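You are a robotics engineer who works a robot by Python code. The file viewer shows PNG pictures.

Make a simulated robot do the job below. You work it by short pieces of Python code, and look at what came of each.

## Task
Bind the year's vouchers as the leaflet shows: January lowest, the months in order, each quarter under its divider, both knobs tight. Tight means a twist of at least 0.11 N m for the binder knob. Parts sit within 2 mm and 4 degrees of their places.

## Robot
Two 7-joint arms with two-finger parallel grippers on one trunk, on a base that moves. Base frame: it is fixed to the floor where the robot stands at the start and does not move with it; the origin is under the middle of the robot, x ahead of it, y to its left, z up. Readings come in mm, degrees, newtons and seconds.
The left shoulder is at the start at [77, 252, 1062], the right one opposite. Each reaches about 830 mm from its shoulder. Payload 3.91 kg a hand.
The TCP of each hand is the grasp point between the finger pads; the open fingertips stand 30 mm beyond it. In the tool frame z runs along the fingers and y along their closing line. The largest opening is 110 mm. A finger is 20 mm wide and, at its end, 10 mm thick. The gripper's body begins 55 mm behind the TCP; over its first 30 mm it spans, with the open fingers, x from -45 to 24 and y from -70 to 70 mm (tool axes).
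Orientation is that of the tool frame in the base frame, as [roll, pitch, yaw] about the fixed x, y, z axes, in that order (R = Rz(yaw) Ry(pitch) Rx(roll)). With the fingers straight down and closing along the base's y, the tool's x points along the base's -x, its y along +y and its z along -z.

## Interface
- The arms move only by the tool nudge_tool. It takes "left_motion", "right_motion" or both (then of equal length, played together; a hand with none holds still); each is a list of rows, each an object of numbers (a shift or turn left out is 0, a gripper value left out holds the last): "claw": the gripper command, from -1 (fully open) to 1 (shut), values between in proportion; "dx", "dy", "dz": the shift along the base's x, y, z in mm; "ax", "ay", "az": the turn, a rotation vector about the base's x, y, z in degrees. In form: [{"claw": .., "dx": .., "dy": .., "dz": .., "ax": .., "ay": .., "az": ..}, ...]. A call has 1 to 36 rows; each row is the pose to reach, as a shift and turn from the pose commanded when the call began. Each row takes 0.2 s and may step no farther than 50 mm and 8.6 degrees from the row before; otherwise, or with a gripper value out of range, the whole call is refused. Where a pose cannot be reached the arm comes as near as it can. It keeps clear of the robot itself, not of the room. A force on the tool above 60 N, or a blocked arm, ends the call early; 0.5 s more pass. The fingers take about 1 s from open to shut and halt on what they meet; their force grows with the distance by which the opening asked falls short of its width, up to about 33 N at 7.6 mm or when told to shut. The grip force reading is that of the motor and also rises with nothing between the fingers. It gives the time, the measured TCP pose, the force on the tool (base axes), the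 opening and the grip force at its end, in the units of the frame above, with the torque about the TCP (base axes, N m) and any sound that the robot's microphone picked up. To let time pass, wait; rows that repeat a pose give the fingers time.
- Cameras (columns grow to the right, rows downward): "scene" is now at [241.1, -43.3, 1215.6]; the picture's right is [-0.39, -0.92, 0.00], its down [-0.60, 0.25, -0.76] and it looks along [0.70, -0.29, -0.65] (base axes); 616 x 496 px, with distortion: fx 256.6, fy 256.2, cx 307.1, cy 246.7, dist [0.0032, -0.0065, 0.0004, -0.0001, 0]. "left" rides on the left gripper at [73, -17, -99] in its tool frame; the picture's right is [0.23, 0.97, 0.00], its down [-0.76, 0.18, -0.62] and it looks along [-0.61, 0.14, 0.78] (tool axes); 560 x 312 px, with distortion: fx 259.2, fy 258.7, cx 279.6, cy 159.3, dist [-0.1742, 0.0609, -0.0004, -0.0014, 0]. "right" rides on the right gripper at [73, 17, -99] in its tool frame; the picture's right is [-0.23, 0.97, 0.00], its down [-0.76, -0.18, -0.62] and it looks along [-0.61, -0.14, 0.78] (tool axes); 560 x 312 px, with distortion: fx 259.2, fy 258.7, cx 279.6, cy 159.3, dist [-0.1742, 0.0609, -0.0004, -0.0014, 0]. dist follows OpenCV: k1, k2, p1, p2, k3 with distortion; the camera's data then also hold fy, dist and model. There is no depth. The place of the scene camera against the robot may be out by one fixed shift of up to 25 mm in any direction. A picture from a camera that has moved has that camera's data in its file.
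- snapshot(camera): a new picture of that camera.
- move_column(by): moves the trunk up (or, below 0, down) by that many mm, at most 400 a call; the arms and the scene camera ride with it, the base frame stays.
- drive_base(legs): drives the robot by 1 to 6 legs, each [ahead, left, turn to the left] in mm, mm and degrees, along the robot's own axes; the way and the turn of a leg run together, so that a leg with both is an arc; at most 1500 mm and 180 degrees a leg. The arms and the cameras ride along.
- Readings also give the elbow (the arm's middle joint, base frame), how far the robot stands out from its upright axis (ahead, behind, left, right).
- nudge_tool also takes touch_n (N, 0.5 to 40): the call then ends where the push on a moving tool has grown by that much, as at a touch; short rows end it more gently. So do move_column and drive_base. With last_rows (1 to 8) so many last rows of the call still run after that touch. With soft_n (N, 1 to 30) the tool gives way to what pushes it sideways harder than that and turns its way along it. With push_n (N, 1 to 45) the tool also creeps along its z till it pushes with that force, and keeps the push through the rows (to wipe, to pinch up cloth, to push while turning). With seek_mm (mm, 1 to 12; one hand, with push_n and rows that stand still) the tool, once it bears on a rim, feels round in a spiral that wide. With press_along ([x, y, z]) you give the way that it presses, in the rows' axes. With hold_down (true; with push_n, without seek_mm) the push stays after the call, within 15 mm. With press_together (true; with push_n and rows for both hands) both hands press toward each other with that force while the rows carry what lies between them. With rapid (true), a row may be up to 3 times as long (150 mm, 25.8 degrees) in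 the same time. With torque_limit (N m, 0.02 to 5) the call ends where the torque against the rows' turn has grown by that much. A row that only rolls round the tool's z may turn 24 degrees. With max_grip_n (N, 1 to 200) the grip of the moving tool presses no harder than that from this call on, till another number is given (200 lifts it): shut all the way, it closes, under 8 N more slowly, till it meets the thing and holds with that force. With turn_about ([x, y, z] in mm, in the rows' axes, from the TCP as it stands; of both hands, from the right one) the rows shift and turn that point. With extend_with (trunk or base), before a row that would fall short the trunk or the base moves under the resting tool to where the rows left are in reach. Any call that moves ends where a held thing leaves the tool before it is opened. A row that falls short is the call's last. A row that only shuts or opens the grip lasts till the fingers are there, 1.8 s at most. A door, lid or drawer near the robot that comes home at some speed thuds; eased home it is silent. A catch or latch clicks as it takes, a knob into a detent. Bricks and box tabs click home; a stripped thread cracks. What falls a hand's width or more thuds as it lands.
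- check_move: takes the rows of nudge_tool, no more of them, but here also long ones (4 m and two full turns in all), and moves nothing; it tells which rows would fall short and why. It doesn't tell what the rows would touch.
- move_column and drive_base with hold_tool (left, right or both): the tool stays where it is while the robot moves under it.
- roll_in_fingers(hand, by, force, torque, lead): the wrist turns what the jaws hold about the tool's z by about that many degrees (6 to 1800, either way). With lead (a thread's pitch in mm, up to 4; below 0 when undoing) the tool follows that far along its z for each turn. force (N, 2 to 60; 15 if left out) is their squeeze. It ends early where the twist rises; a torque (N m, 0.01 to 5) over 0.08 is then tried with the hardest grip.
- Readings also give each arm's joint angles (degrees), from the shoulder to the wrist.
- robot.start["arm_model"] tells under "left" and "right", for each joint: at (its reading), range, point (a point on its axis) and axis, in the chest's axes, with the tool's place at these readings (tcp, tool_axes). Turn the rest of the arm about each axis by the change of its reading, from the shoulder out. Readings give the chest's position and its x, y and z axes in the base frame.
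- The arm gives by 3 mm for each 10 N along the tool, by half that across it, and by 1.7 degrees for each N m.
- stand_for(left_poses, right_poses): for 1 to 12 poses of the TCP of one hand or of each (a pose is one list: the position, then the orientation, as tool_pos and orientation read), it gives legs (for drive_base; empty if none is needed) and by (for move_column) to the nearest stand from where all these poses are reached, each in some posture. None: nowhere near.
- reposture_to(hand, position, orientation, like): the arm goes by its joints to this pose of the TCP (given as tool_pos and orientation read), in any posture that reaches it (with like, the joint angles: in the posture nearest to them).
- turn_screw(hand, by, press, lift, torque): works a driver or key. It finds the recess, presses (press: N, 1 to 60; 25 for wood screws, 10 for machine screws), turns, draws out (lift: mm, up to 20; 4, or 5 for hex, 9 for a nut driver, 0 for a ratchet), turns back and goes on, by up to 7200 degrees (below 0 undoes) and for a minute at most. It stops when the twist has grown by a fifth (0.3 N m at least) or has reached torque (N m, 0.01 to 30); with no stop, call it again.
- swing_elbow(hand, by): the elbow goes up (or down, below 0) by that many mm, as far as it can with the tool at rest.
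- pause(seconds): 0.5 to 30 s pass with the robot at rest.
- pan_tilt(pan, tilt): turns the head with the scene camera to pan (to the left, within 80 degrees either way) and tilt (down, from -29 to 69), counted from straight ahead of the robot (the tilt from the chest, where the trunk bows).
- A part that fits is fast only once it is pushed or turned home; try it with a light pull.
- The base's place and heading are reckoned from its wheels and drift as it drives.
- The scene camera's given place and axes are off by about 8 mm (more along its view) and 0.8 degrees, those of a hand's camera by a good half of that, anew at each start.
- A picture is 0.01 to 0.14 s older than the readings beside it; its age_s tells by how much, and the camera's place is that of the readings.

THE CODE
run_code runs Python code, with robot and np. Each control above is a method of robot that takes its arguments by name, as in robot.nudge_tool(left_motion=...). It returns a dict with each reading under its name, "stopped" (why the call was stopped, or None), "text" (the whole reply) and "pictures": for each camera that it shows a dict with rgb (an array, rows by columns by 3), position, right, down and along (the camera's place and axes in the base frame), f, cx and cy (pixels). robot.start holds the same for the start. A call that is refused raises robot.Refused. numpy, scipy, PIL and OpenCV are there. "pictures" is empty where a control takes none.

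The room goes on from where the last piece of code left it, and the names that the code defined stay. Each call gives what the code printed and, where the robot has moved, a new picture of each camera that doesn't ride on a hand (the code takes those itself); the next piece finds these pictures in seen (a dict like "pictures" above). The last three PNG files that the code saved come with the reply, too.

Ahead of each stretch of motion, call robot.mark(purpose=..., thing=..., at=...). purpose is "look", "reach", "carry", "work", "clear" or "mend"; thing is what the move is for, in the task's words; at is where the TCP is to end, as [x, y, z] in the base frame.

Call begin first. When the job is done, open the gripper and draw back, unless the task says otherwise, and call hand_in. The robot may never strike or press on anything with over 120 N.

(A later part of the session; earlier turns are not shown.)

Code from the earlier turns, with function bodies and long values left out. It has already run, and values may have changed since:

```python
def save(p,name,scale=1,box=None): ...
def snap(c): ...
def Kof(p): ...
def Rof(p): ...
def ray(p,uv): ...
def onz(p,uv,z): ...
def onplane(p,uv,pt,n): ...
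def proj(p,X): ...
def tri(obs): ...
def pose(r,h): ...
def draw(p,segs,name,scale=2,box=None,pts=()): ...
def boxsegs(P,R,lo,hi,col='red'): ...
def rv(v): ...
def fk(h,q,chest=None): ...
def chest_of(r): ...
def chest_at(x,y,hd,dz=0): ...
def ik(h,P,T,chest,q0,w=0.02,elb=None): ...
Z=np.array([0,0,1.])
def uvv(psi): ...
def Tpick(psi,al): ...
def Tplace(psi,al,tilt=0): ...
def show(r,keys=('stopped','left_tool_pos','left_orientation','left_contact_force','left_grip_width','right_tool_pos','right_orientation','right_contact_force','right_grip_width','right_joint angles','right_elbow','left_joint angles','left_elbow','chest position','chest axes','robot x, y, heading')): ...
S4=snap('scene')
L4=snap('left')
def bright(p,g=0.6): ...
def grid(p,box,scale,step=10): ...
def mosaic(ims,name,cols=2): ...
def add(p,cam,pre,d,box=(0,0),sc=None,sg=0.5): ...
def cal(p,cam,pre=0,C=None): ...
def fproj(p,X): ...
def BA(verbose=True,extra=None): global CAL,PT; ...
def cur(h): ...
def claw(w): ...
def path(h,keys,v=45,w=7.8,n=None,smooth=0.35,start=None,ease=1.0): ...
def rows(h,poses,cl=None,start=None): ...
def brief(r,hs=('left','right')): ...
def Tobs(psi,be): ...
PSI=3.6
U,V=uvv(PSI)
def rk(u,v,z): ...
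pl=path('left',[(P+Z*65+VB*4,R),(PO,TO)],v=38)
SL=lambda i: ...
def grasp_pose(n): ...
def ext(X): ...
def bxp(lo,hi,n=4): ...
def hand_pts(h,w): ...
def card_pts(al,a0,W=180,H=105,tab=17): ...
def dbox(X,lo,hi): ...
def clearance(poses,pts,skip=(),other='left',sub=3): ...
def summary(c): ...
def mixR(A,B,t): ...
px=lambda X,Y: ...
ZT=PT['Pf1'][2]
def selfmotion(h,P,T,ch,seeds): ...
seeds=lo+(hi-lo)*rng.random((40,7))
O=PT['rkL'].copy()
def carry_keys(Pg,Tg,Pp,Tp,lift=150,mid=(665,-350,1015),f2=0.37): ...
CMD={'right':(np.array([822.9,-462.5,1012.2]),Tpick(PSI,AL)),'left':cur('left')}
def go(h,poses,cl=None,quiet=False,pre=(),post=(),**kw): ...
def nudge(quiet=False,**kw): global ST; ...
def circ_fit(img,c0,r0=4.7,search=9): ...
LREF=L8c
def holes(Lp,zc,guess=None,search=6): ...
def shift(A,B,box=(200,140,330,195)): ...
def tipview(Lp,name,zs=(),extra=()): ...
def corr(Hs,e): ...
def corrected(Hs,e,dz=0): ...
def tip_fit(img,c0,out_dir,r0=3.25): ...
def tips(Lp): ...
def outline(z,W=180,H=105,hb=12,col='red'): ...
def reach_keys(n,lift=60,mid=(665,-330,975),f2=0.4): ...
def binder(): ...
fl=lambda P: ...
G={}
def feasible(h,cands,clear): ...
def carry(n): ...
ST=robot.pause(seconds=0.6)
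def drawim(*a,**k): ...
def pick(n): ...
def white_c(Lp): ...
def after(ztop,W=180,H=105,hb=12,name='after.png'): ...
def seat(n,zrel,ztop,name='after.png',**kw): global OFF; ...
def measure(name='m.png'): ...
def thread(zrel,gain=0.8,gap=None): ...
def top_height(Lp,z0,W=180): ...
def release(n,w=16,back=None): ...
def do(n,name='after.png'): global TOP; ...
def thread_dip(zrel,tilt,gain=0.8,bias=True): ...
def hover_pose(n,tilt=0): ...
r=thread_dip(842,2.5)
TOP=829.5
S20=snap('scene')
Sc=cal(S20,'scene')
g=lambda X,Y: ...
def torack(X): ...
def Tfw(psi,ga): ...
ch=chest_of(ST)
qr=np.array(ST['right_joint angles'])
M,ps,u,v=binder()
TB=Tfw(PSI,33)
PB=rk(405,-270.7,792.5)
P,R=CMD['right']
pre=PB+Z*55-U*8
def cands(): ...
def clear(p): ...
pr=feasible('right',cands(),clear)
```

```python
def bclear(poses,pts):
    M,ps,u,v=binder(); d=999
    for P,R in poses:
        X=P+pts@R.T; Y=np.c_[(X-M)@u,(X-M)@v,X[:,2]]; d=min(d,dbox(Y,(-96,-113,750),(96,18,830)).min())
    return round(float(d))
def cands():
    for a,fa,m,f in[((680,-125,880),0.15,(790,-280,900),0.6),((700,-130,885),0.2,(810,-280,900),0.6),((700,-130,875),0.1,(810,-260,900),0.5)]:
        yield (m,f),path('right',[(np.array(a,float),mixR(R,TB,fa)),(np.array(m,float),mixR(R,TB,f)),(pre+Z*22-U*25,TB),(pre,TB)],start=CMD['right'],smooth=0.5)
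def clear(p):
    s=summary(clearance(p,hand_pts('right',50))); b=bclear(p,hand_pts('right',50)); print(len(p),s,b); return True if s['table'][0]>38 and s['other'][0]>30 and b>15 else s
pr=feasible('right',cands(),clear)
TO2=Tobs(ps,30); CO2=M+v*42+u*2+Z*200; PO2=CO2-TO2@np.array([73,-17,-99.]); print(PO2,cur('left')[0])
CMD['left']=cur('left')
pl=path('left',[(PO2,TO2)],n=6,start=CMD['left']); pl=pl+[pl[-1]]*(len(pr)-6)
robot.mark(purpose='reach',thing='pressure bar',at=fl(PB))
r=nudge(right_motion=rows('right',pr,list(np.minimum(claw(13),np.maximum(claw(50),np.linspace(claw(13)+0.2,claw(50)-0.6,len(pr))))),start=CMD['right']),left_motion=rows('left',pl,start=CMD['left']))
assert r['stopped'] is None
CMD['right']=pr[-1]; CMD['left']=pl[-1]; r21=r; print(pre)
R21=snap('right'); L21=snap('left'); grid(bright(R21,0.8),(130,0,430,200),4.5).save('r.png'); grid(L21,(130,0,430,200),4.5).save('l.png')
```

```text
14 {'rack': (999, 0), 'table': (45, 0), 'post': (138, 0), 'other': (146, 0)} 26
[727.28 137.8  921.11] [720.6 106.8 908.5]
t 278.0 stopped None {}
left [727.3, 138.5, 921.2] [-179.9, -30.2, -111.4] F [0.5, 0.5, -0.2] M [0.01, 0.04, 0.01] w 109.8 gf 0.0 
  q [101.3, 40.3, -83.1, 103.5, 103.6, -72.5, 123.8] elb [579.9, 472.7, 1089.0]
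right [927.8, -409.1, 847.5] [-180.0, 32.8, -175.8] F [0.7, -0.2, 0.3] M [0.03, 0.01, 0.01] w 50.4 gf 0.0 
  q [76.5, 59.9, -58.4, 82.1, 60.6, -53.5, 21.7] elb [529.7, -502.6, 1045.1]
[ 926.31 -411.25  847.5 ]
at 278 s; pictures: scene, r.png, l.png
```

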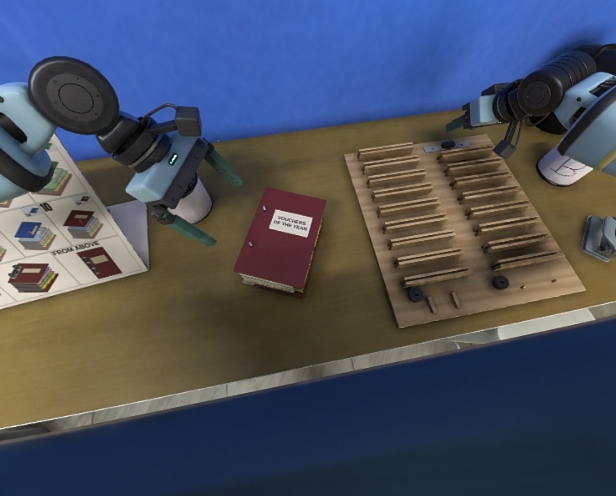

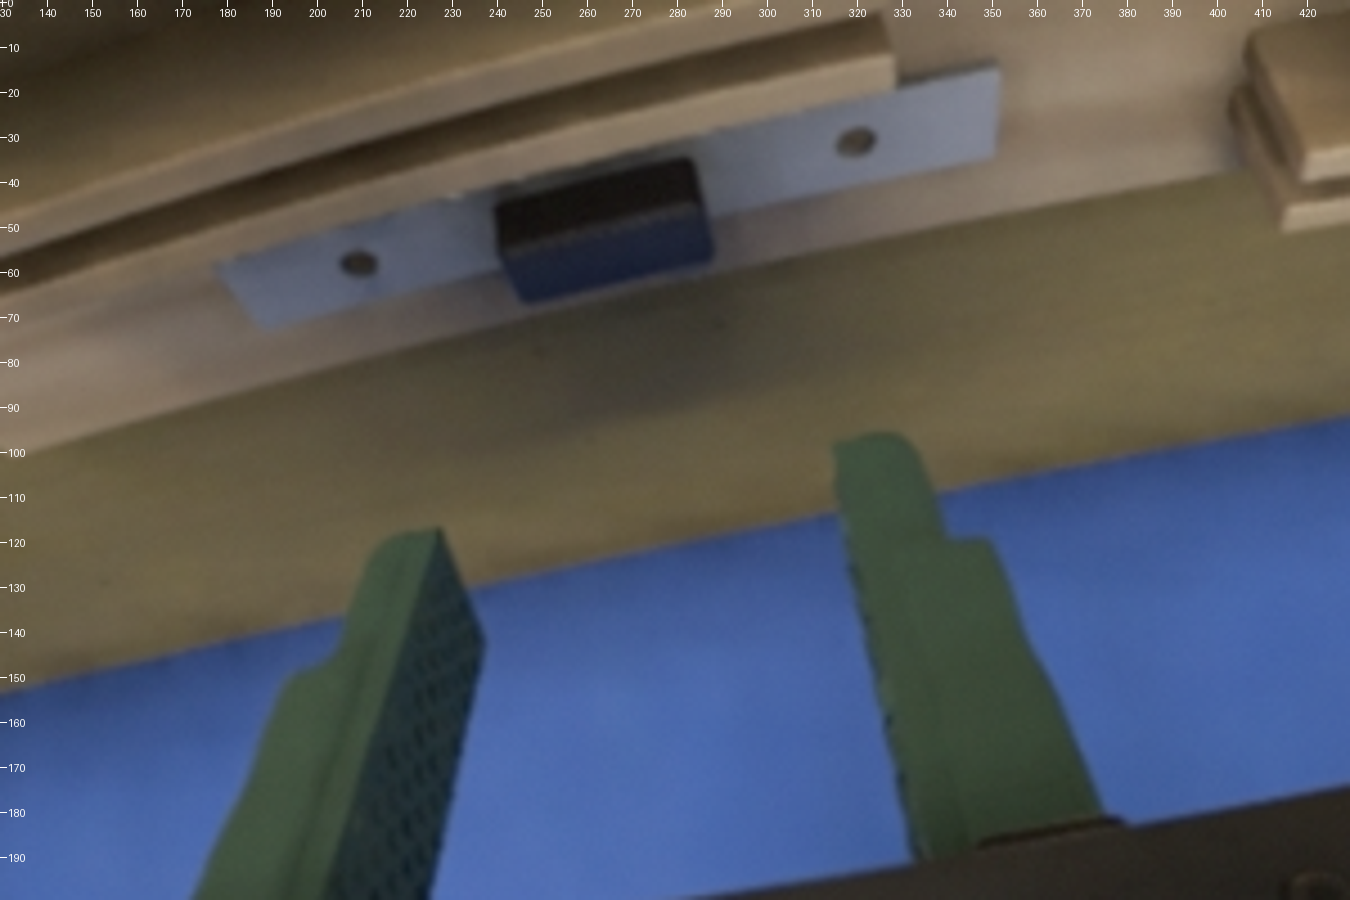

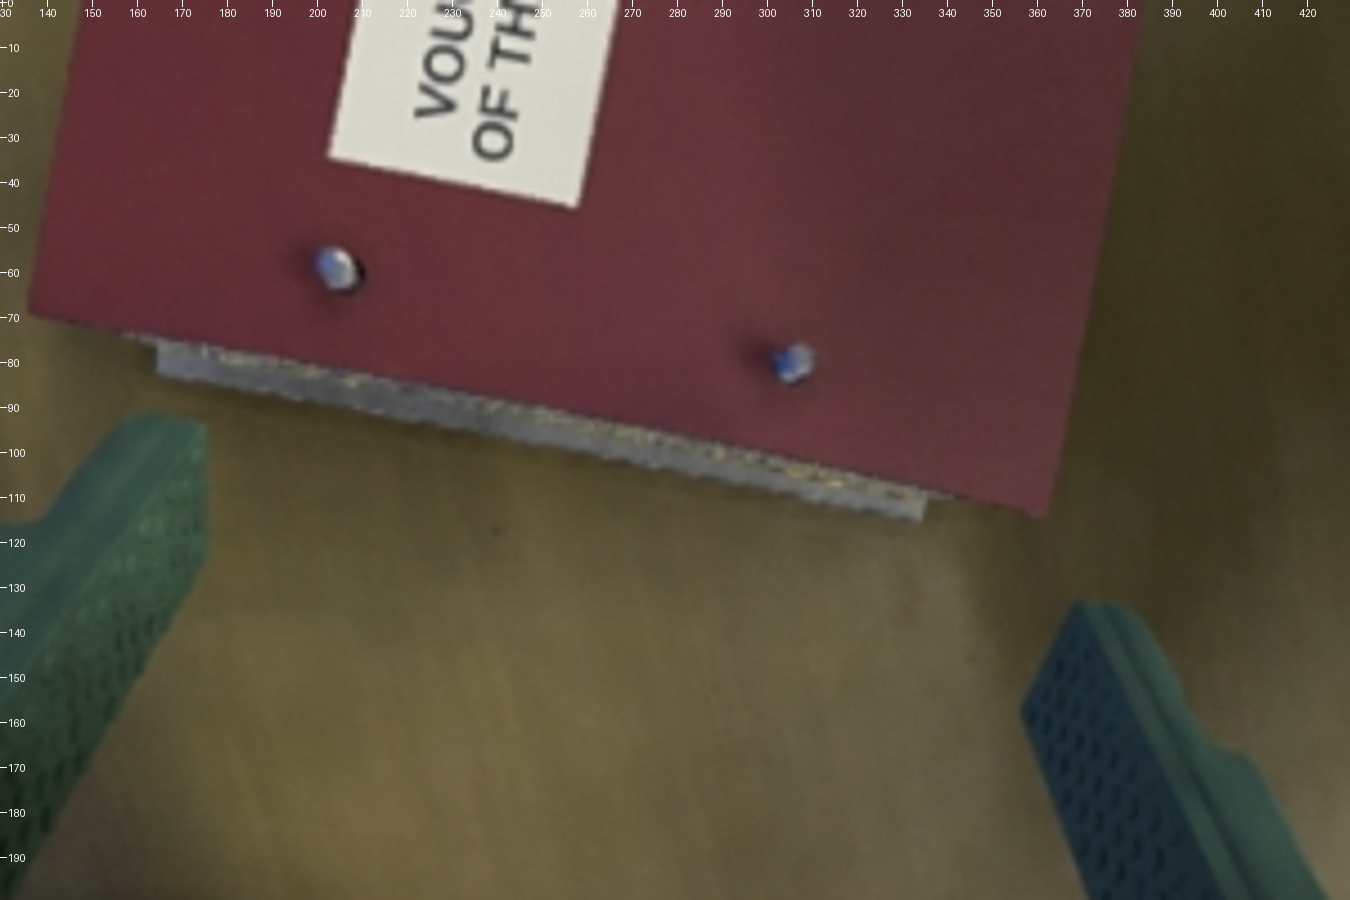

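```python
Rc=cal(R21,'right'); P,R=cur('right')
for k,uv in {(10,-25.2,30):(440,528),(-10,-25.2,30):(486,640),(10,25.2,30):(834,443)}.items():
    print('finger',fproj(Rc,P+R@np.array(k))[0]-px(*uv), fproj(cal(R21,'right',0,{'right':np.zeros(6)}),P+R@np.array(k))[0]-px(*uv))
for z in(755,757,759,761,763):
    a,b=onz(Rc,px(359,263),z),onz(Rc,px(856,142),z); print(z,torack(a),torack(b),np.linalg.norm(a-b))
for uv in[(494,205),(691,156),(996,155),(999,65),(267,332)]: print(torack(onz(Rc,px(*uv),759)))
for z in(767,769,771,773): print(z,[torack(onz(Rc,px(*uv),z)) for uv in[(500,252),(700,203),(715,260),(524,304)]])
print('TCP',torack(P))
LREF2=cal(L21,'left')
print(fproj(LREF2,[PT['Qf1'],PT['Qn1']]))
mosaic([grid(L21,(189,45,219,72),16,5),grid(L21,(291,66,321,93),16,5)],'m.png')
```

```text
finger [5.36 1.32] [ 9.4  -0.88]
finger [5.68 3.22] [9.68 2.23]
finger [2.6  2.32] [10.38 -0.27]
755 [ 418.1 -313.3  755. ] [ 417.5 -230.8  755. ] 82.5468495717519
757 [ 416.1 -312.4  757. ] [ 415.5 -231.   757. ] 81.34832450406144
759 [ 414.1 -311.5  759. ] [ 413.5 -231.3  759. ] 80.14979943637104
761 [ 412.  -310.5  761. ] [ 411.4 -231.6  761. ] 78.95127436868053
763 [ 410.  -309.6  763. ] [ 409.4 -231.9  763. ] 77.75274930099013
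[ 409.4 -287.1  759. ]
[ 409.1 -256.1  759. ]
[ 422.1 -209.4  759. ]
[ 403.9 -209.8  759. ]
[ 424.  -333.1  759. ]
767 [array([ 411.2, -287.2,  767. ]), array([ 410.8, -256.1,  767. ]), array([ 423.9, -256. ,  767. ]), array([ 424. , -287.4,  767. ])]
769 [array([ 409. , -286.6,  769. ]), array([ 408.7, -256. ,  769. ]), array([ 421.6, -255.9,  769. ]), array([ 421.7, -286.8,  769. ])]
771 [array([ 406.9, -286. ,  771. ]), array([ 406.6, -255.9,  771. ]), array([ 419.3, -255.8,  771. ]), array([ 419.3, -286.2,  771. ])]
773 [array([ 404.8, -285.4,  773. ]), array([ 404.5, -255.8,  773. ]), array([ 417. , -255.7,  773. ]), array([ 417. , -285.6,  773. ])]
TCP [ 398.6 -268.6  847.5]
[[203.28  56.74]
 [308.99  78.67]]
at 278 s; pictures: m.png
```

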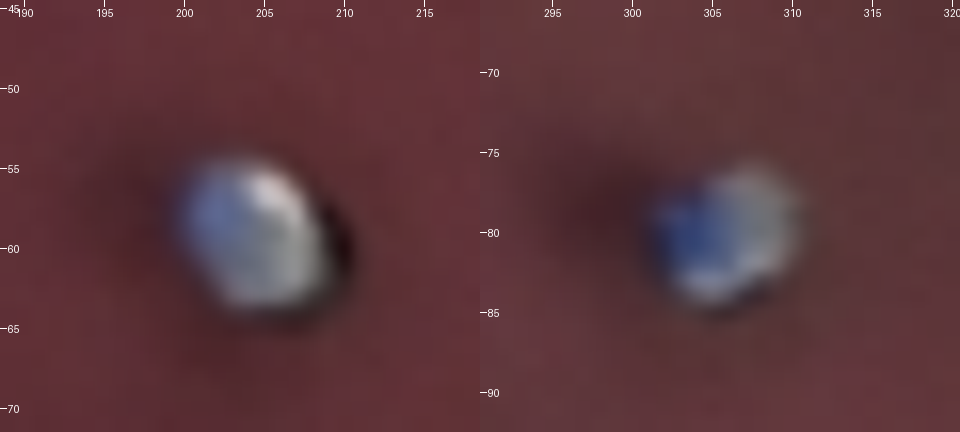

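```python
PTold={k:PT[k].copy() for k in('Qf1','Qn1')}; LREF1=LREF; LREF=LREF2
o=[tip_fit(L21['rgb'],(202.4,57.5),(-0.85,-0.53),3.0),tip_fit(L21['rgb'],(307.8,78.8),(0.9,-0.4),2.9)]
X=[onz(LREF,x[0],ZT) for x in o]; print(o,X,np.linalg.norm(X[0]-X[1]),PTold)
PB=CMD['right'][0]+U*6.2-V*0.3; PB[2]=792.8
robot.mark(purpose='reach',thing='pressure bar',at=fl(PB))
ps_=path('right',[(PB+Z*22,TB),(PB,TB)],v=18,start=CMD['right'])
r=go('right',ps_,touch_n=6)
if r['stopped'] is None:
    r=go('right',[CMD['right']],cl=1)
    R22=snap('right'); grid(bright(R22,0.8),(100,0,460,220),3.5).save('r.png')
```

```text
[(array([202.74,  57.66]), 0.19, 27), (array([307.8 ,  79.13]), 0.2, 27)] [array([759.01,  66.57, 843.34]), array([684.8 ,  95.07, 843.34])] 79.50156692301714 {'Qf1': array([758.5 ,  65.98, 843.34]), 'Qn1': array([683.82,  94.87, 843.34])}
right t 280.6 stop None P [ 932.3 -410.   793.2] err [-0.22  1.16  0.4 ] [-0.08 -0.01  0.45] F [-0.7, -0.3, 0.1] M [0.03, 0.01, 0.02] w 50.4 
   q [72.8, 55.6, -59.1, 75.1, 58.7, -47.3, 19.8] elb [536.0, -485.6, 1020.9]
right t 281.3 stop None P [ 932.3 -409.8  793.3] err [-0.22  1.36  0.5 ] [ 0.  -0.   0.5] F [-0.3, 1.0, 0.6] M [0.04, -0.01, 0.0] w 31.0 
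   q [72.8, 55.7, -59.1, 75.1, 58.8, -47.3, 19.7] elb [536.0, -485.6, 1020.9]
at 281 s; pictures: scene, r.png
```

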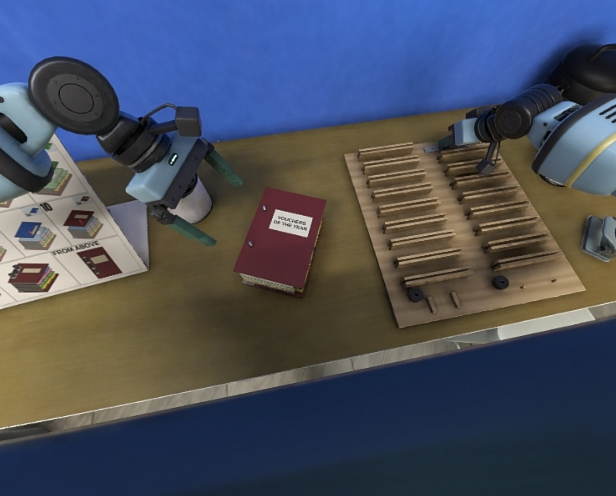

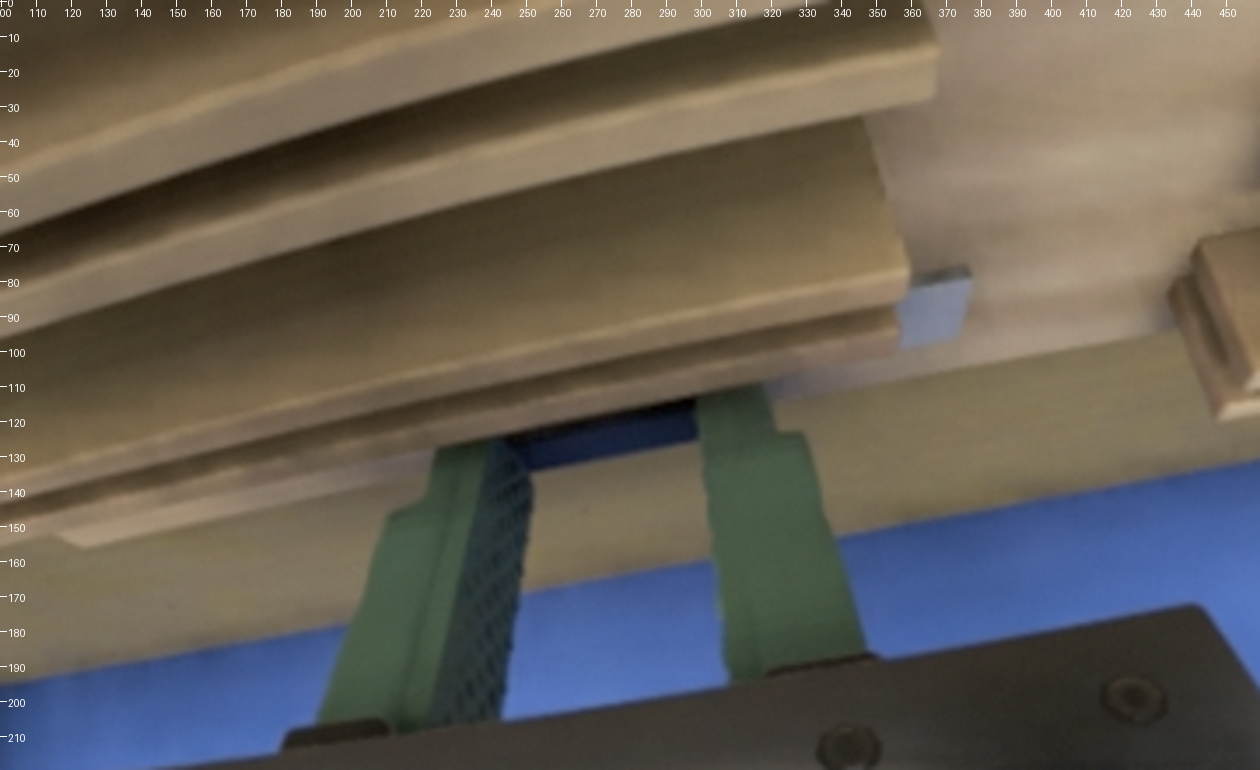

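```python
PT['Qf1'],PT['Qn1']=X; M,ps,u,v=binder(); print(M,ps)
TBp=Tfw(ps+90,33); PBp=M-v*9.2+Z*43.5+np.array([0.3,0,0])
P,R=CMD['right']
barpts=(bxp((0,-62,-37),(18,62,-22),5))@np.array([U,V,Z])@TB   # in tool axes
def cands():
    for m,f in[((830,-230,925),0.45),((800,-260,925),0.4),((850,-200,925),0.5),((780,-200,935),0.6)]:
        yield (m,f),path('right',[(P+Z*75,R),(np.array(m,float),mixR(TB,TBp,f)),(PBp-v*55+Z*22,TBp),(PBp+Z*9,TBp)],start=CMD['right'],smooth=0.4)+[(PBp,TBp)]
def clear(p):
    s=summary(clearance(p,hand_pts('right',31))); s2=summary(clearance(p[2:],barpts)); b=bclear(p,hand_pts('right',31)),bclear(p,barpts); print(len(p),s,s2,b)
    return True if s['other'][0]>20 and min(b)>12 and s2['post'][0]>4 else s
pc=feasible('right',cands(),clear)
robot.mark(purpose='carry',thing='pressure bar',at=fl(PBp))
r=go('right',pc)
Lp=snap('left'); grid(Lp,(130,0,430,200),4.5).save('l.png'); Rp=snap('right'); grid(bright(Rp,0.8),(100,0,460,220),3.5).save('r.png')
```

```text
[721.9   80.82 843.34] -21.012007103765654
16 {'rack': (999, 0), 'table': (28, 0), 'post': (17, 15), 'other': (30, 14)} {'rack': (999, 0), 'table': (86, 0), 'post': (8, 13), 'other': (36, 12)} (26, 20)
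right t 284.9 stop None P [718.5  71.4 887.8] err [-0.41 -0.83  0.96] [-0.   -0.    0.21] F [0.1, -0.1, -0.4] M [0.02, -0.02, 0.01] w 31.0 
   q [83.1, 23.2, -73.7, 113.4, 53.5, -71.6, 17.9] elb [634.8, -321.8, 990.6]
at 285 s; pictures: scene, l.png, r.png
```

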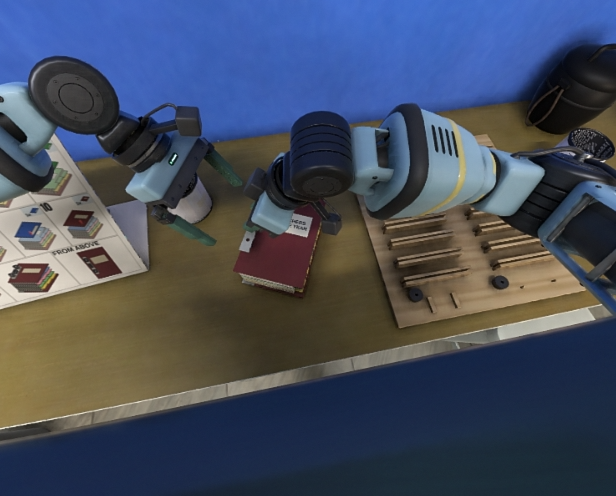

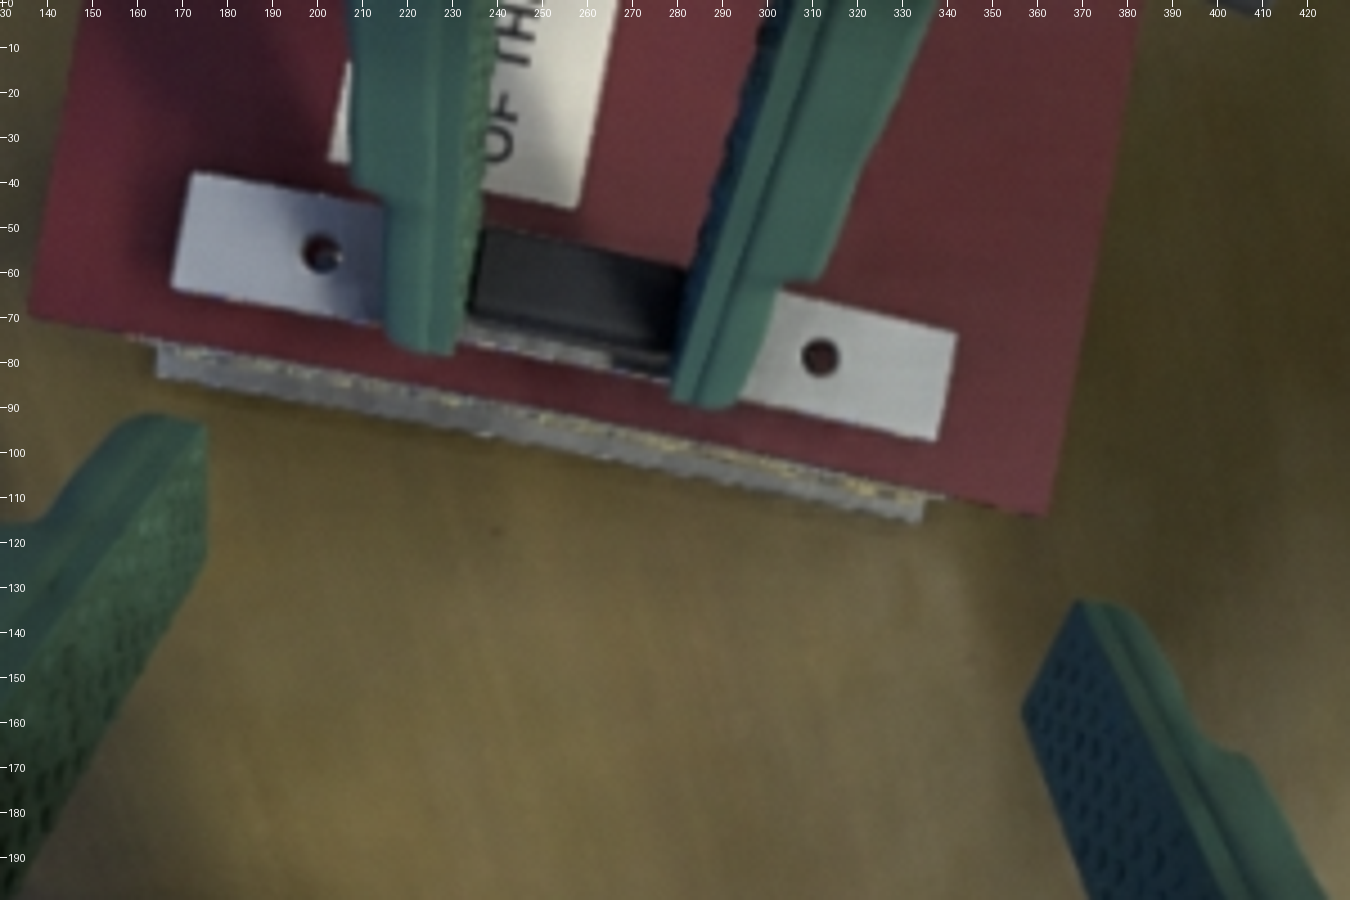

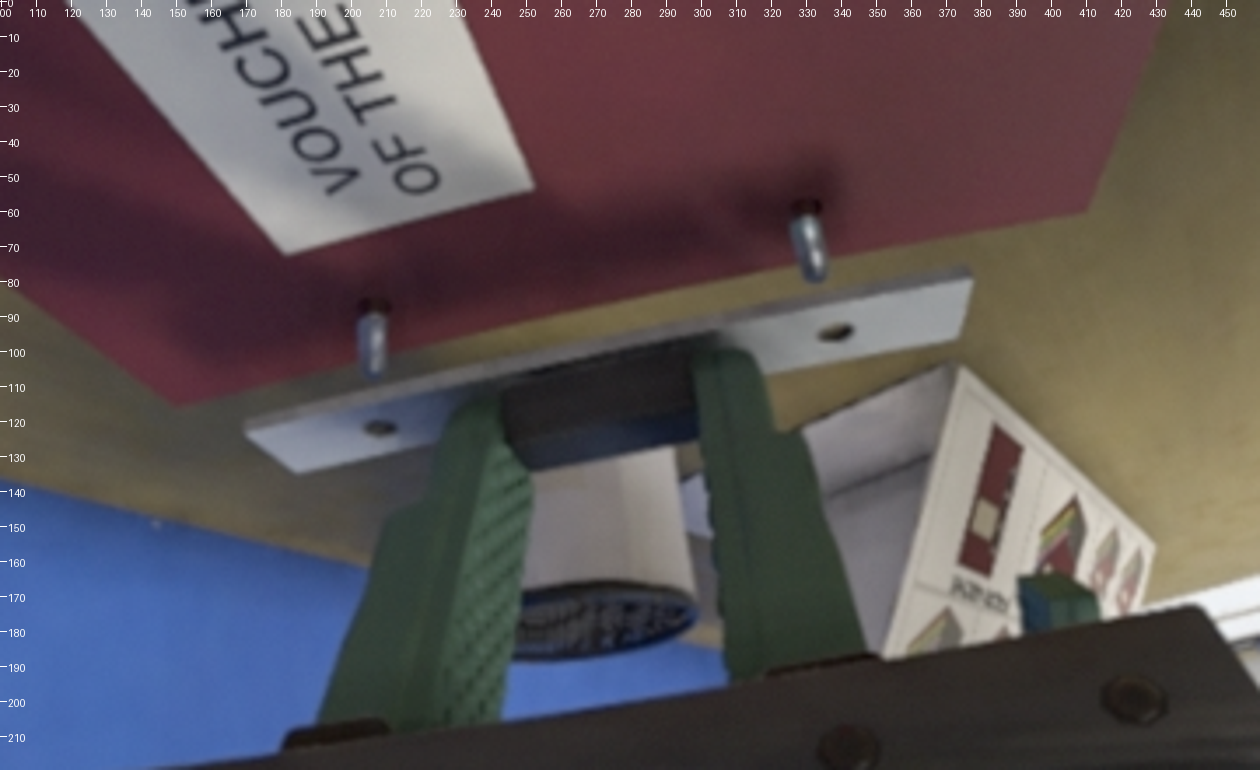

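```python
def bar_measure(zc):
    Lp=snap('left'); sh=shift(L21,Lp,(195,95,345,195))[0]
    out=[circ_fit(Lp['rgb'],fproj(LREF,np.r_[PT[t][:2],zc])[0],r0=4.1,search=4) for t in('Qf1','Qn1')]
    cs=[o[0]-sh for o in out]; Hs=[onz(LREF,c,zc) for c in cs]; cz=LREF['position'][2]
    zest=cz-(cz-zc)*np.linalg.norm(PT['Qf1']-PT['Qn1'])/np.linalg.norm(Hs[0]-Hs[1]); Hs=[onz(LREF,c,zest) for c in cs]
    e=[(PT[t]-H)[:2] for t,H in zip(('Qf1','Qn1'),Hs)]; print('e',e,'z',zest,out,'shift',sh)
    tipview(Lp,'m.png',(zest,)); G.update(Hs=Hs,e=e,zest=zest,L=Lp)
bar_measure(853.5)
```

```text
e [array([ 0.5 , -1.04]), array([ 0.4 , -1.29])] z 854.31681109892 [(array([200.85,  55.87]), np.float64(4.253049990510286), 0.33096600386005054, 36), (array([311.9 ,  79.07]), np.float64(4.112914906878772), 0.0798438008218902, 36)] shift [-0.11  0.49]
at 285 s; pictures: m.png
```

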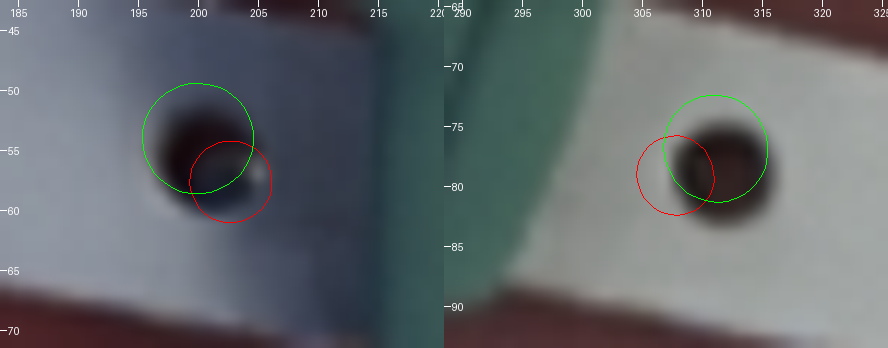

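```python
r=go('right',[corrected(G['Hs'],[x*0.9 for x in G['e']],-5.5)]); bar_measure(849)
if max(np.linalg.norm(x) for x in G['e'])<1.3:
    P,R=corrected(G['Hs'],[x*0.8 for x in G['e']],0); zf=P[2]-(G['zest']-832)-1
    ps_=[(P-Z*0.7,R),(P-Z*3,R),(P-Z*6,R)]; ps_+=path('right',[(np.r_[P[:2],zf],R)],v=4,start=ps_[-1],ease=0)
    r=go('right',ps_,touch_n=4); G['Pt']=P; print(zf)
    Lp=snap('left'); tipview(Lp,'m.png',(832,)); Rp=snap('right'); grid(bright(Rp,0.8),(140,40,420,180),4).save('r.png')
```

```text
right t 285.6 stop None P [720.2  70.3 881.9] err [ 0.86 -0.88  0.56] [-0.03 -0.08  0.36] F [0.1, 0.1, -0.8] M [0.0, 0.01, -0.02] w 31.0 
   q [82.7, 23.4, -74.0, 112.9, 53.4, -70.9, 16.8] elb [635.3, -329.0, 989.1]
e [array([-0.4 , -0.17]), array([-0.27,  0.19])] z 848.8103437005349 [(array([200.67,  56.35]), np.float64(4.076814414693315), 0.26882441971231813, 36), (array([308.83,  77.94]), np.float64(4.068639603477371), 0.0703190858807557, 36)] shift [-0.21  0.1 ]
NOTE ["stopped in row 6 (right hand): the force on the tool changed by as much as was asked; the commanded pose now lies on the row's line, as far along as the tool got"]
right t 287.5 stop stopped in row 6 (right hand): the force on the tool changed by as much as was asked; the commanded pose now lies on the row's line, as far along as the tool got P [718.1  71.4 865.2] err [-0.93  0.2   1.67] [-0.09  0.04  0.19] F [0.6, -0.2, 0.9] M [0.03, 0.04, 0.0] w 31.0 
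   q [81.0, 23.4, -74.8, 111.9, 51.5, -69.5, 16.7] elb [628.7, -326.1, 982.6]
863.5320242911907
at 288 s; pictures: scene, m.png, r.png
```

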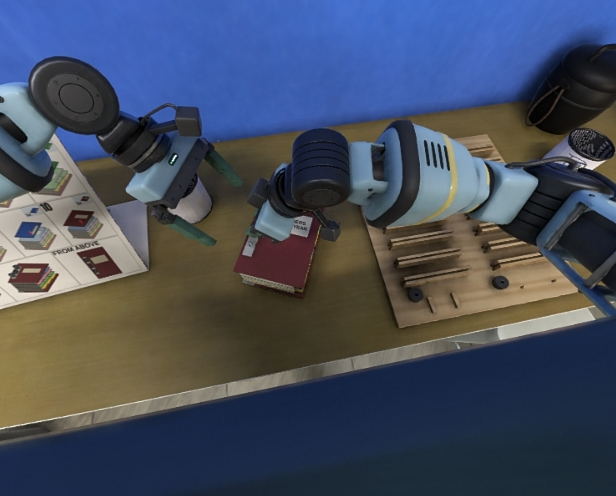

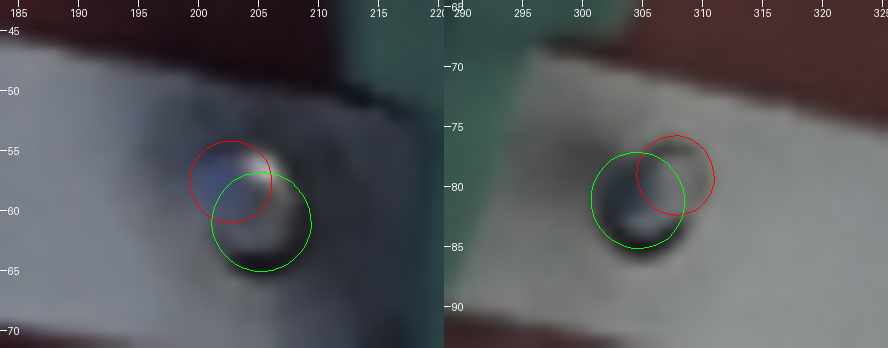

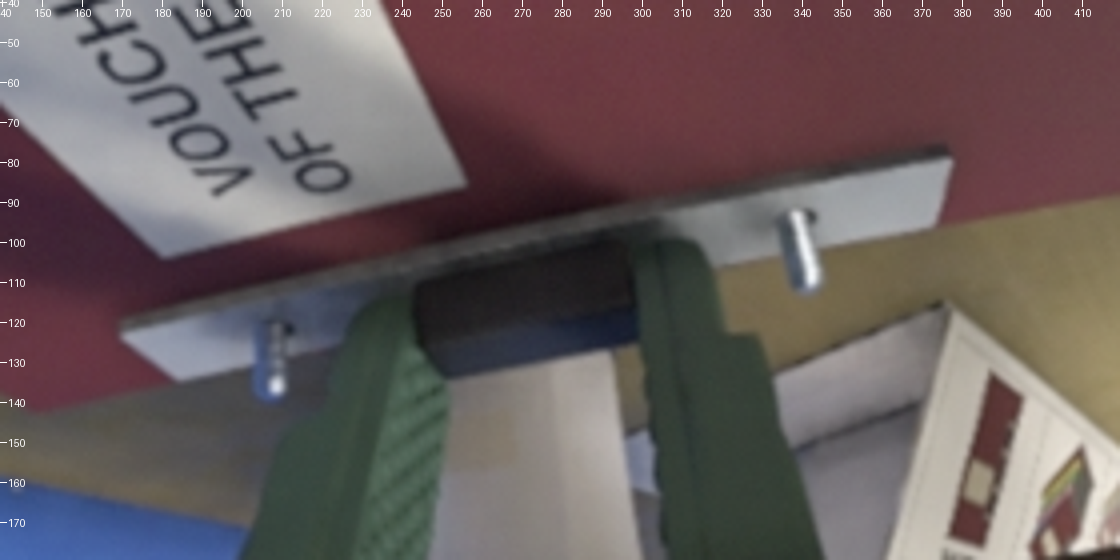

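```python
robot.mark(purpose='clear',thing='pressure bar',at=fl(cur('right')[0]+Z*85))
r=nudge(quiet=True,right_motion=[{'claw':claw(41)}])
Lp=snap('left'); L23=Lp
ST=robot.move_column(by=85); brief(ST); print(ST['chest position'],ST['trunk travel left (down, up)'])
CMD={'left':cur('left'),'right':cur('right')}
L24=snap('left'); S24=snap('scene'); R24=snap('right')
grid(L24,(150,0,400,160),4).save('l.png'); mosaic([grid(S24,(380,255,510,315),9)],'s.png',1)
```

```text
t 290.1 stopped None {}
left [726.4, 138.6, 1004.7] [180.0, -30.2, -111.4] F [0.0, 0.7, -0.3] M [0.04, -0.02, -0.02] w 109.8 gf 0.1 
  q [72.1, 32.0, -61.6, 92.0, 92.6, -87.7, 118.7] elb [535.7, 428.7, 1117.7]
right [718.5, 72.2, 947.7] [-179.9, 33.1, -110.8] F [-0.2, -0.9, 0.5] M [-0.01, 0.03, 0.02] w 40.9 gf 0.0 
  q [60.2, 19.1, -65.1, 102.4, 51.1, -71.6, 4.3] elb [569.8, -305.6, 1044.0]
[278.2, 9.7, 1249.6] [-499.0, 15.0]
at 290 s; pictures: scene, l.png, s.png
```

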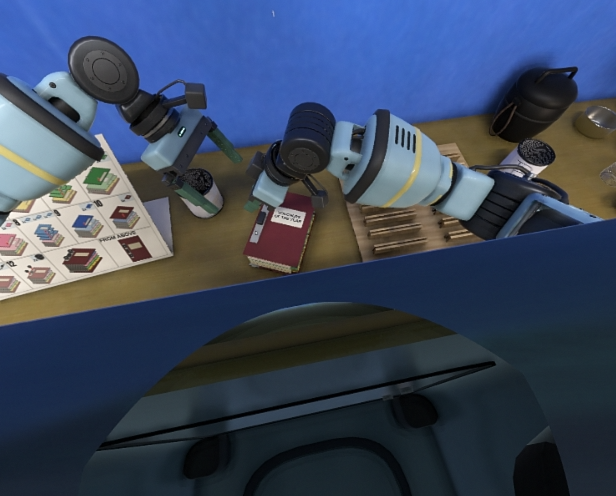

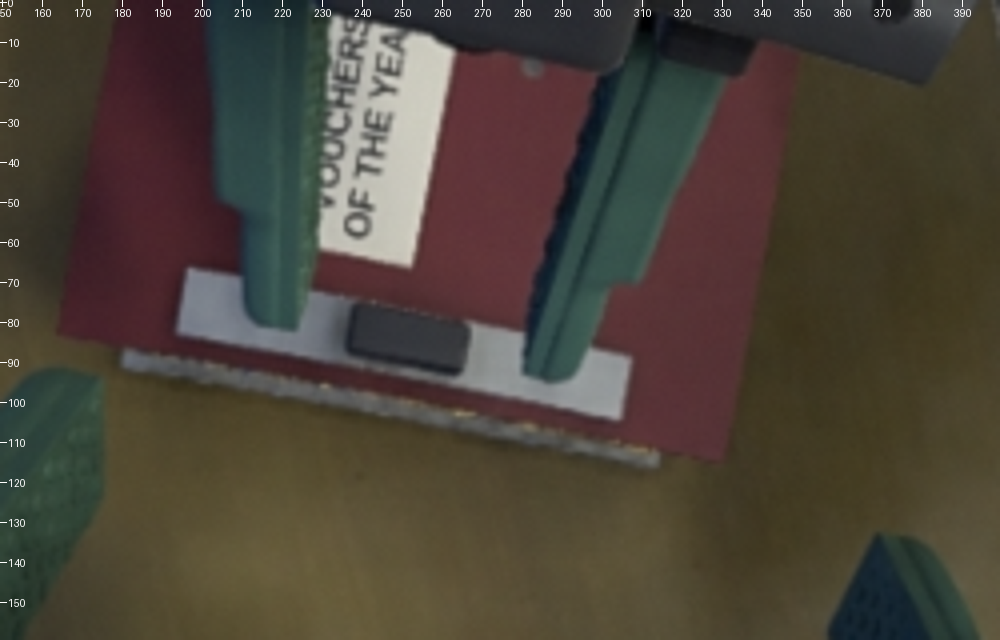

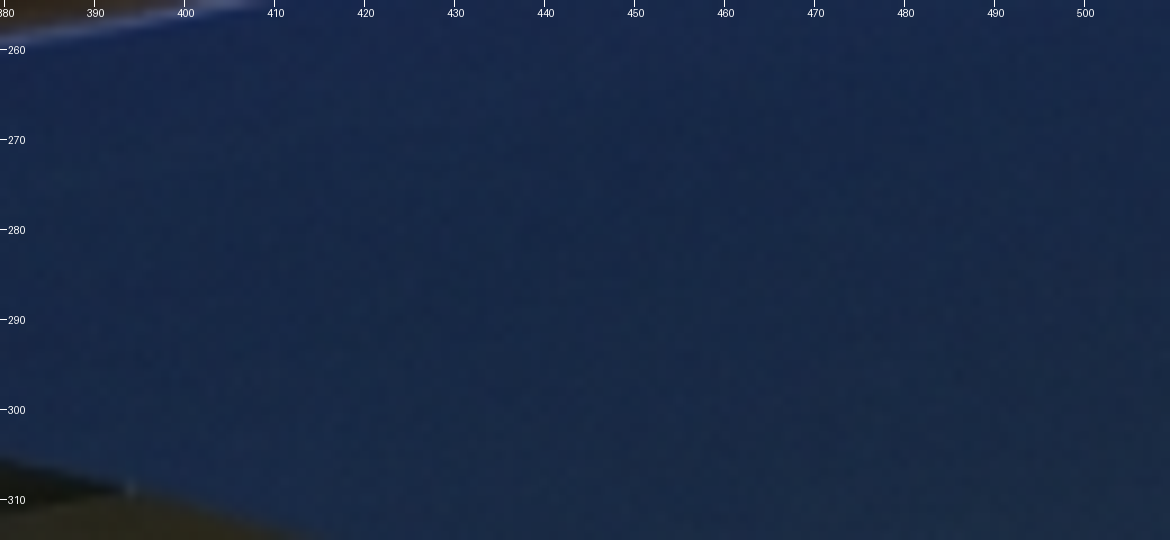

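```python
M,ps,u,v=binder()
TK=Tfw(PSI,0); K1=PT['k1'].copy(); K2=PT['k2'].copy(); print(K1,K2)
pre=np.r_[K1[:2],850.]
P,R=CMD['right']
pr=path('right',[(np.array([630,-90,925.]),mixR(R,TK,0.6)),(pre+Z*25+[5,15,0],TK),(pre,TK)],start=CMD['right'],smooth=0.5)
TO3=Tobs(20,70); u3,w3=uvv(20); CO3=M+w3*215+Z*160; PO3=CO3-TO3@np.array([73,-17,-99.]); print(PO3)
Pl,Rl=CMD['left']
pl=path('left',[((Pl+PO3)/2+Z*25+w3*10,mixR(Rl,TO3,0.55)),(PO3,TO3)],n=len(pr),start=CMD['left'],smooth=0.6)
rm=rows('right',pr,claw(52),start=CMD['right']); lm=rows('left',pl,start=CMD['left'])
print(len(pr),bclear(pr,hand_pts('right',52)),bclear(pl,hand_pts('left',110)))
t=robot.check_move(right_motion=rm,left_motion=lm)['text']; print(t)
q,e,ea,pts=ik('left',PO3,TO3,chest_of(ST),np.array(ST['left_joint angles'])); print(q,pts[3],pts[5])
if t.startswith('every'):
    robot.mark(purpose='reach',thing='first binder knob',at=fl(np.r_[K1[:2],798]))
    r=nudge(right_motion=rm,left_motion=lm); assert r['stopped'] is None
    CMD['right']=pr[-1]; CMD['left']=pl[-1]; r25=r
    R25=snap('right'); L25=snap('left'); grid(bright(R25,0.7),(130,0,430,200),4.5).save('r.png'); grid(bright(L25,0.8),(130,0,430,200),4.5).save('l.png')
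```

```text
[ 568.01 -209.81  773.59] [ 572.37 -384.42  775.57]
[655.67 213.08 900.88]
11 72 70
every row is in reach
[ 16.17  47.74 -29.03 105.38 110.14 -44.15 103.86] [ 314.78  501.53 1014.66] [594.61 380.8  965.9 ]
t 292.8 stopped None {}
left [657.1, 214.0, 901.6] [-180.0, -69.9, -69.9] F [-0.1, 0.4, -0.6] M [0.0, 0.03, -0.02] w 109.8 gf 0.1 
  q [20.9, 52.2, -37.2, 105.2, 116.6, -38.8, 100.5] elb [330.7, 518.2, 1034.0]
right [568.9, -209.1, 853.4] [-180.0, -0.1, -176.3] F [-0.4, 0.5, 0.2] M [0.0, 0.01, 0.02] w 51.7 gf 0.1 
  q [33.4, 52.9, -56.1, 129.3, 46.9, -92.6, 63.1] elb [432.1, -484.0, 1050.5]
at 293 s; pictures: scene, r.png, l.png
```

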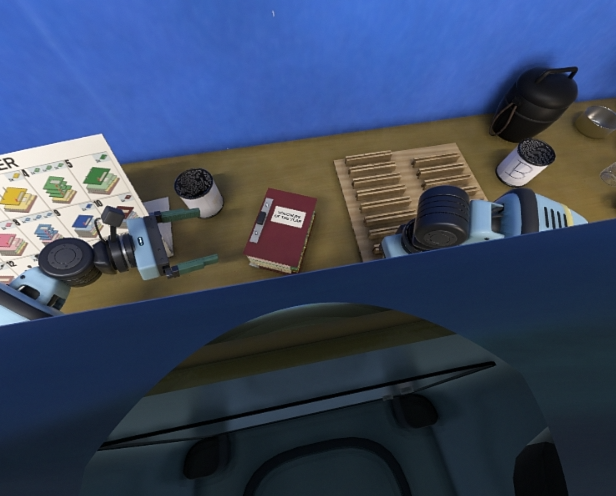

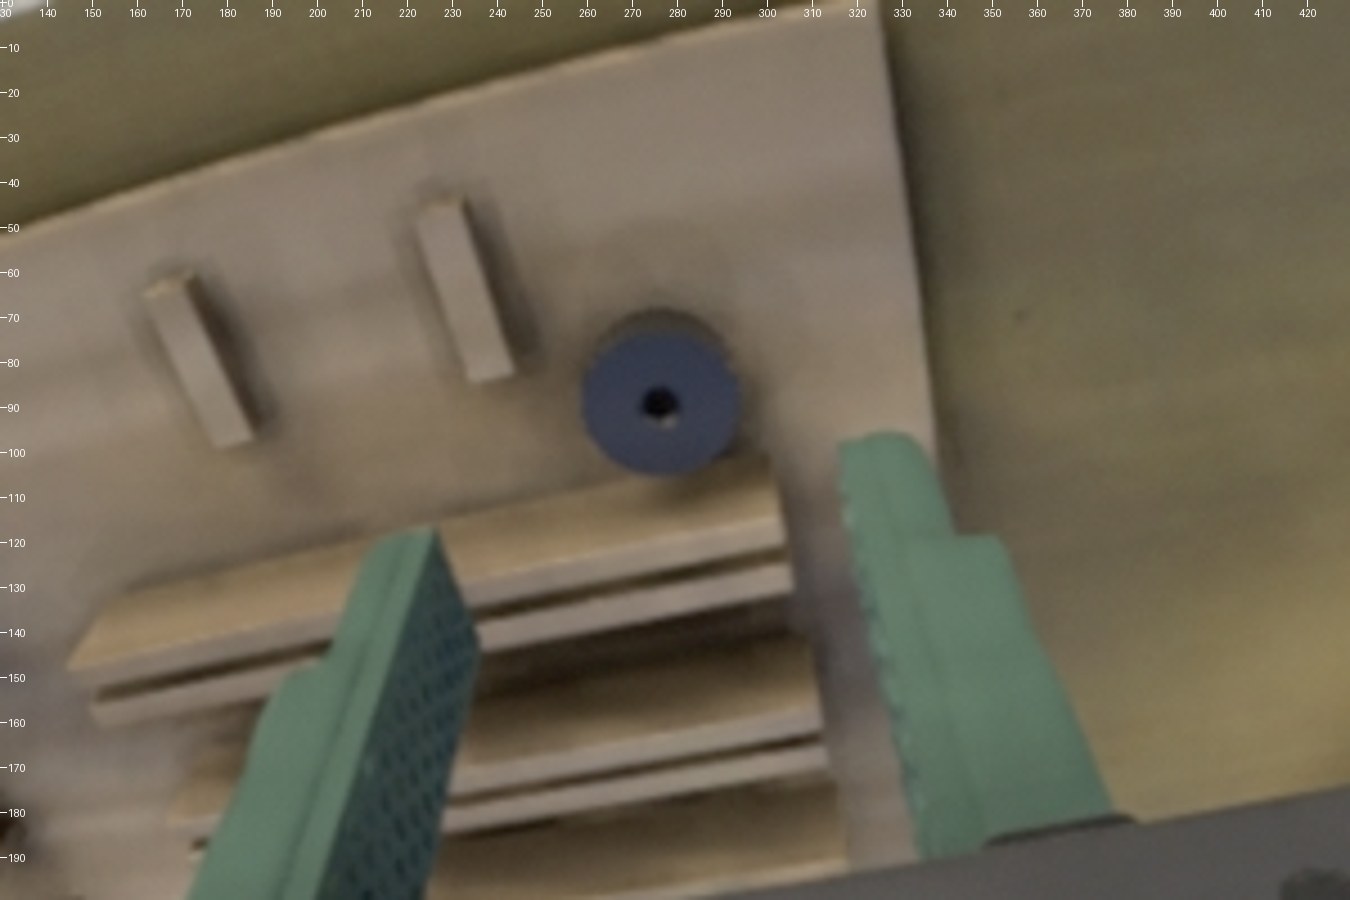

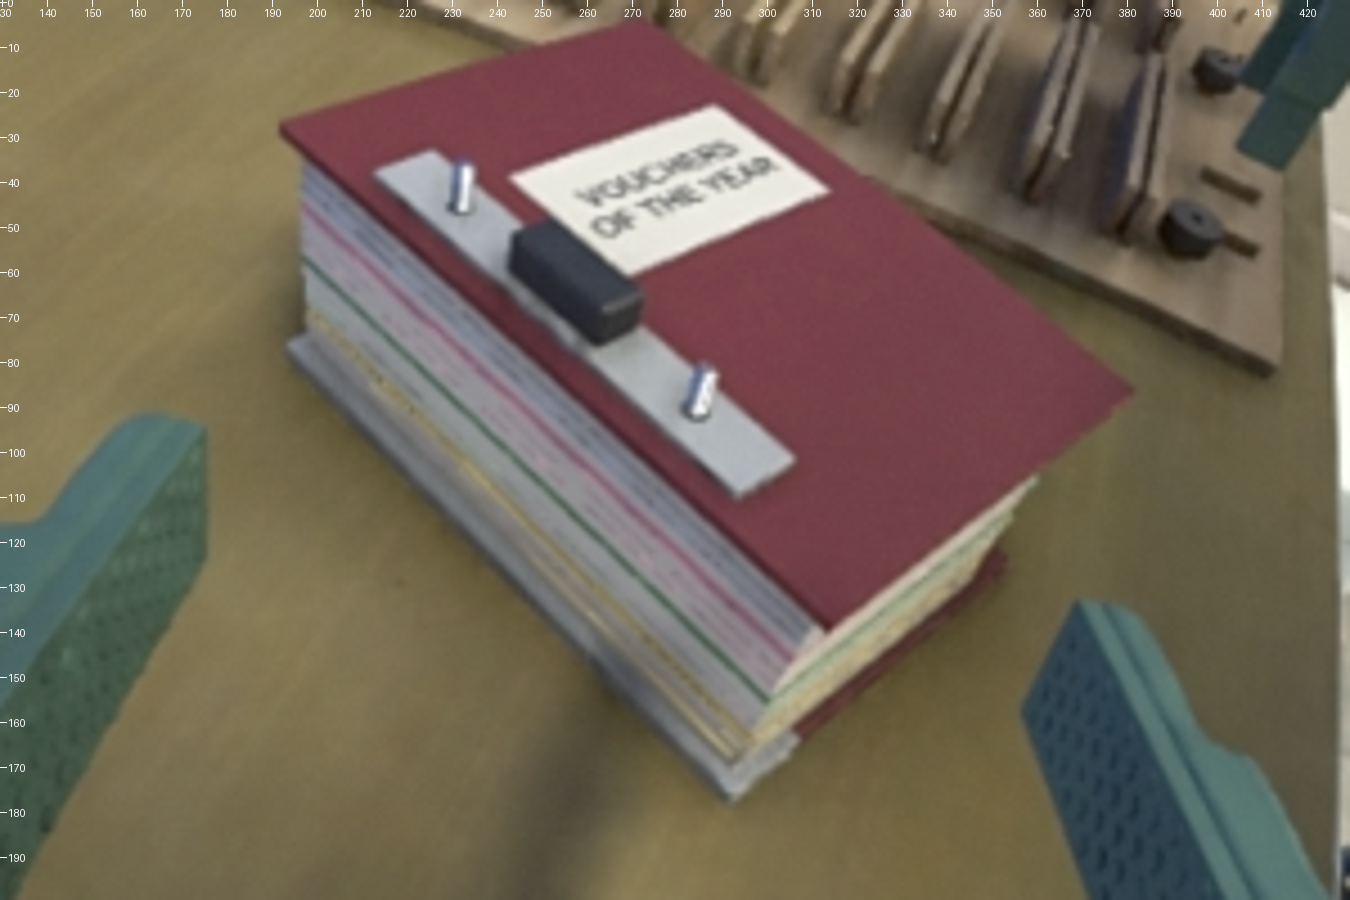

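```python
Rc=cal(R25,'right'); Lc=cal(L25,'left')
mosaic([grid(bright(L25,0.5),(378,36,412,64),20,5),grid(bright(R25,0.6),(250,62,302,112),12,5)],'m.png')
print(tri([(Rc,px(661,403)),(Lc,px(1195,215))]))
for z in (770,772,774,776): print(z,onz(Rc,px(661,403),z),np.linalg.norm(onz(Rc,px(582,403),z)-onz(Rc,px(741,400),z)))
print('tips',fproj(Lc,[PT['Qf1'],PT['Qn1']]),px(464,165),px(706,370))
print('handle', [onz(Lc,px(*uv),844) for uv in[(512,233),(548,221),(640,292),(603,310)]],[onz(Lc,px(*uv),832) for uv in[(600,346),(640,324),(510,268)]])
```

```text
(array([ 569.4, -210.2,  777. ]), [3.9, 3.9])
770 [ 568.28 -209.44  770.  ] 26.83124511666415
772 [ 567.45 -209.26  772.  ] 26.54164816395088
774 [ 566.61 -209.09  774.  ] 26.25205121123759
776 [ 565.77 -208.91  776.  ] 25.962454258524254
tips [[232.7   38.8 ]
 [286.31  84.36]] [232.61  36.17] [286.39  81.72]
handle [array([739.65,  78.78, 844.  ]), array([735.53,  69.68, 844.  ]), array([707.97,  78.77, 844.  ]), array([711.7 ,  89.34, 844.  ])] [array([711.57,  86.57, 832.  ]), array([707.59,  74.15, 832.  ]), array([740.46,  75.62, 832.  ])]
at 293 s; pictures: m.png
```

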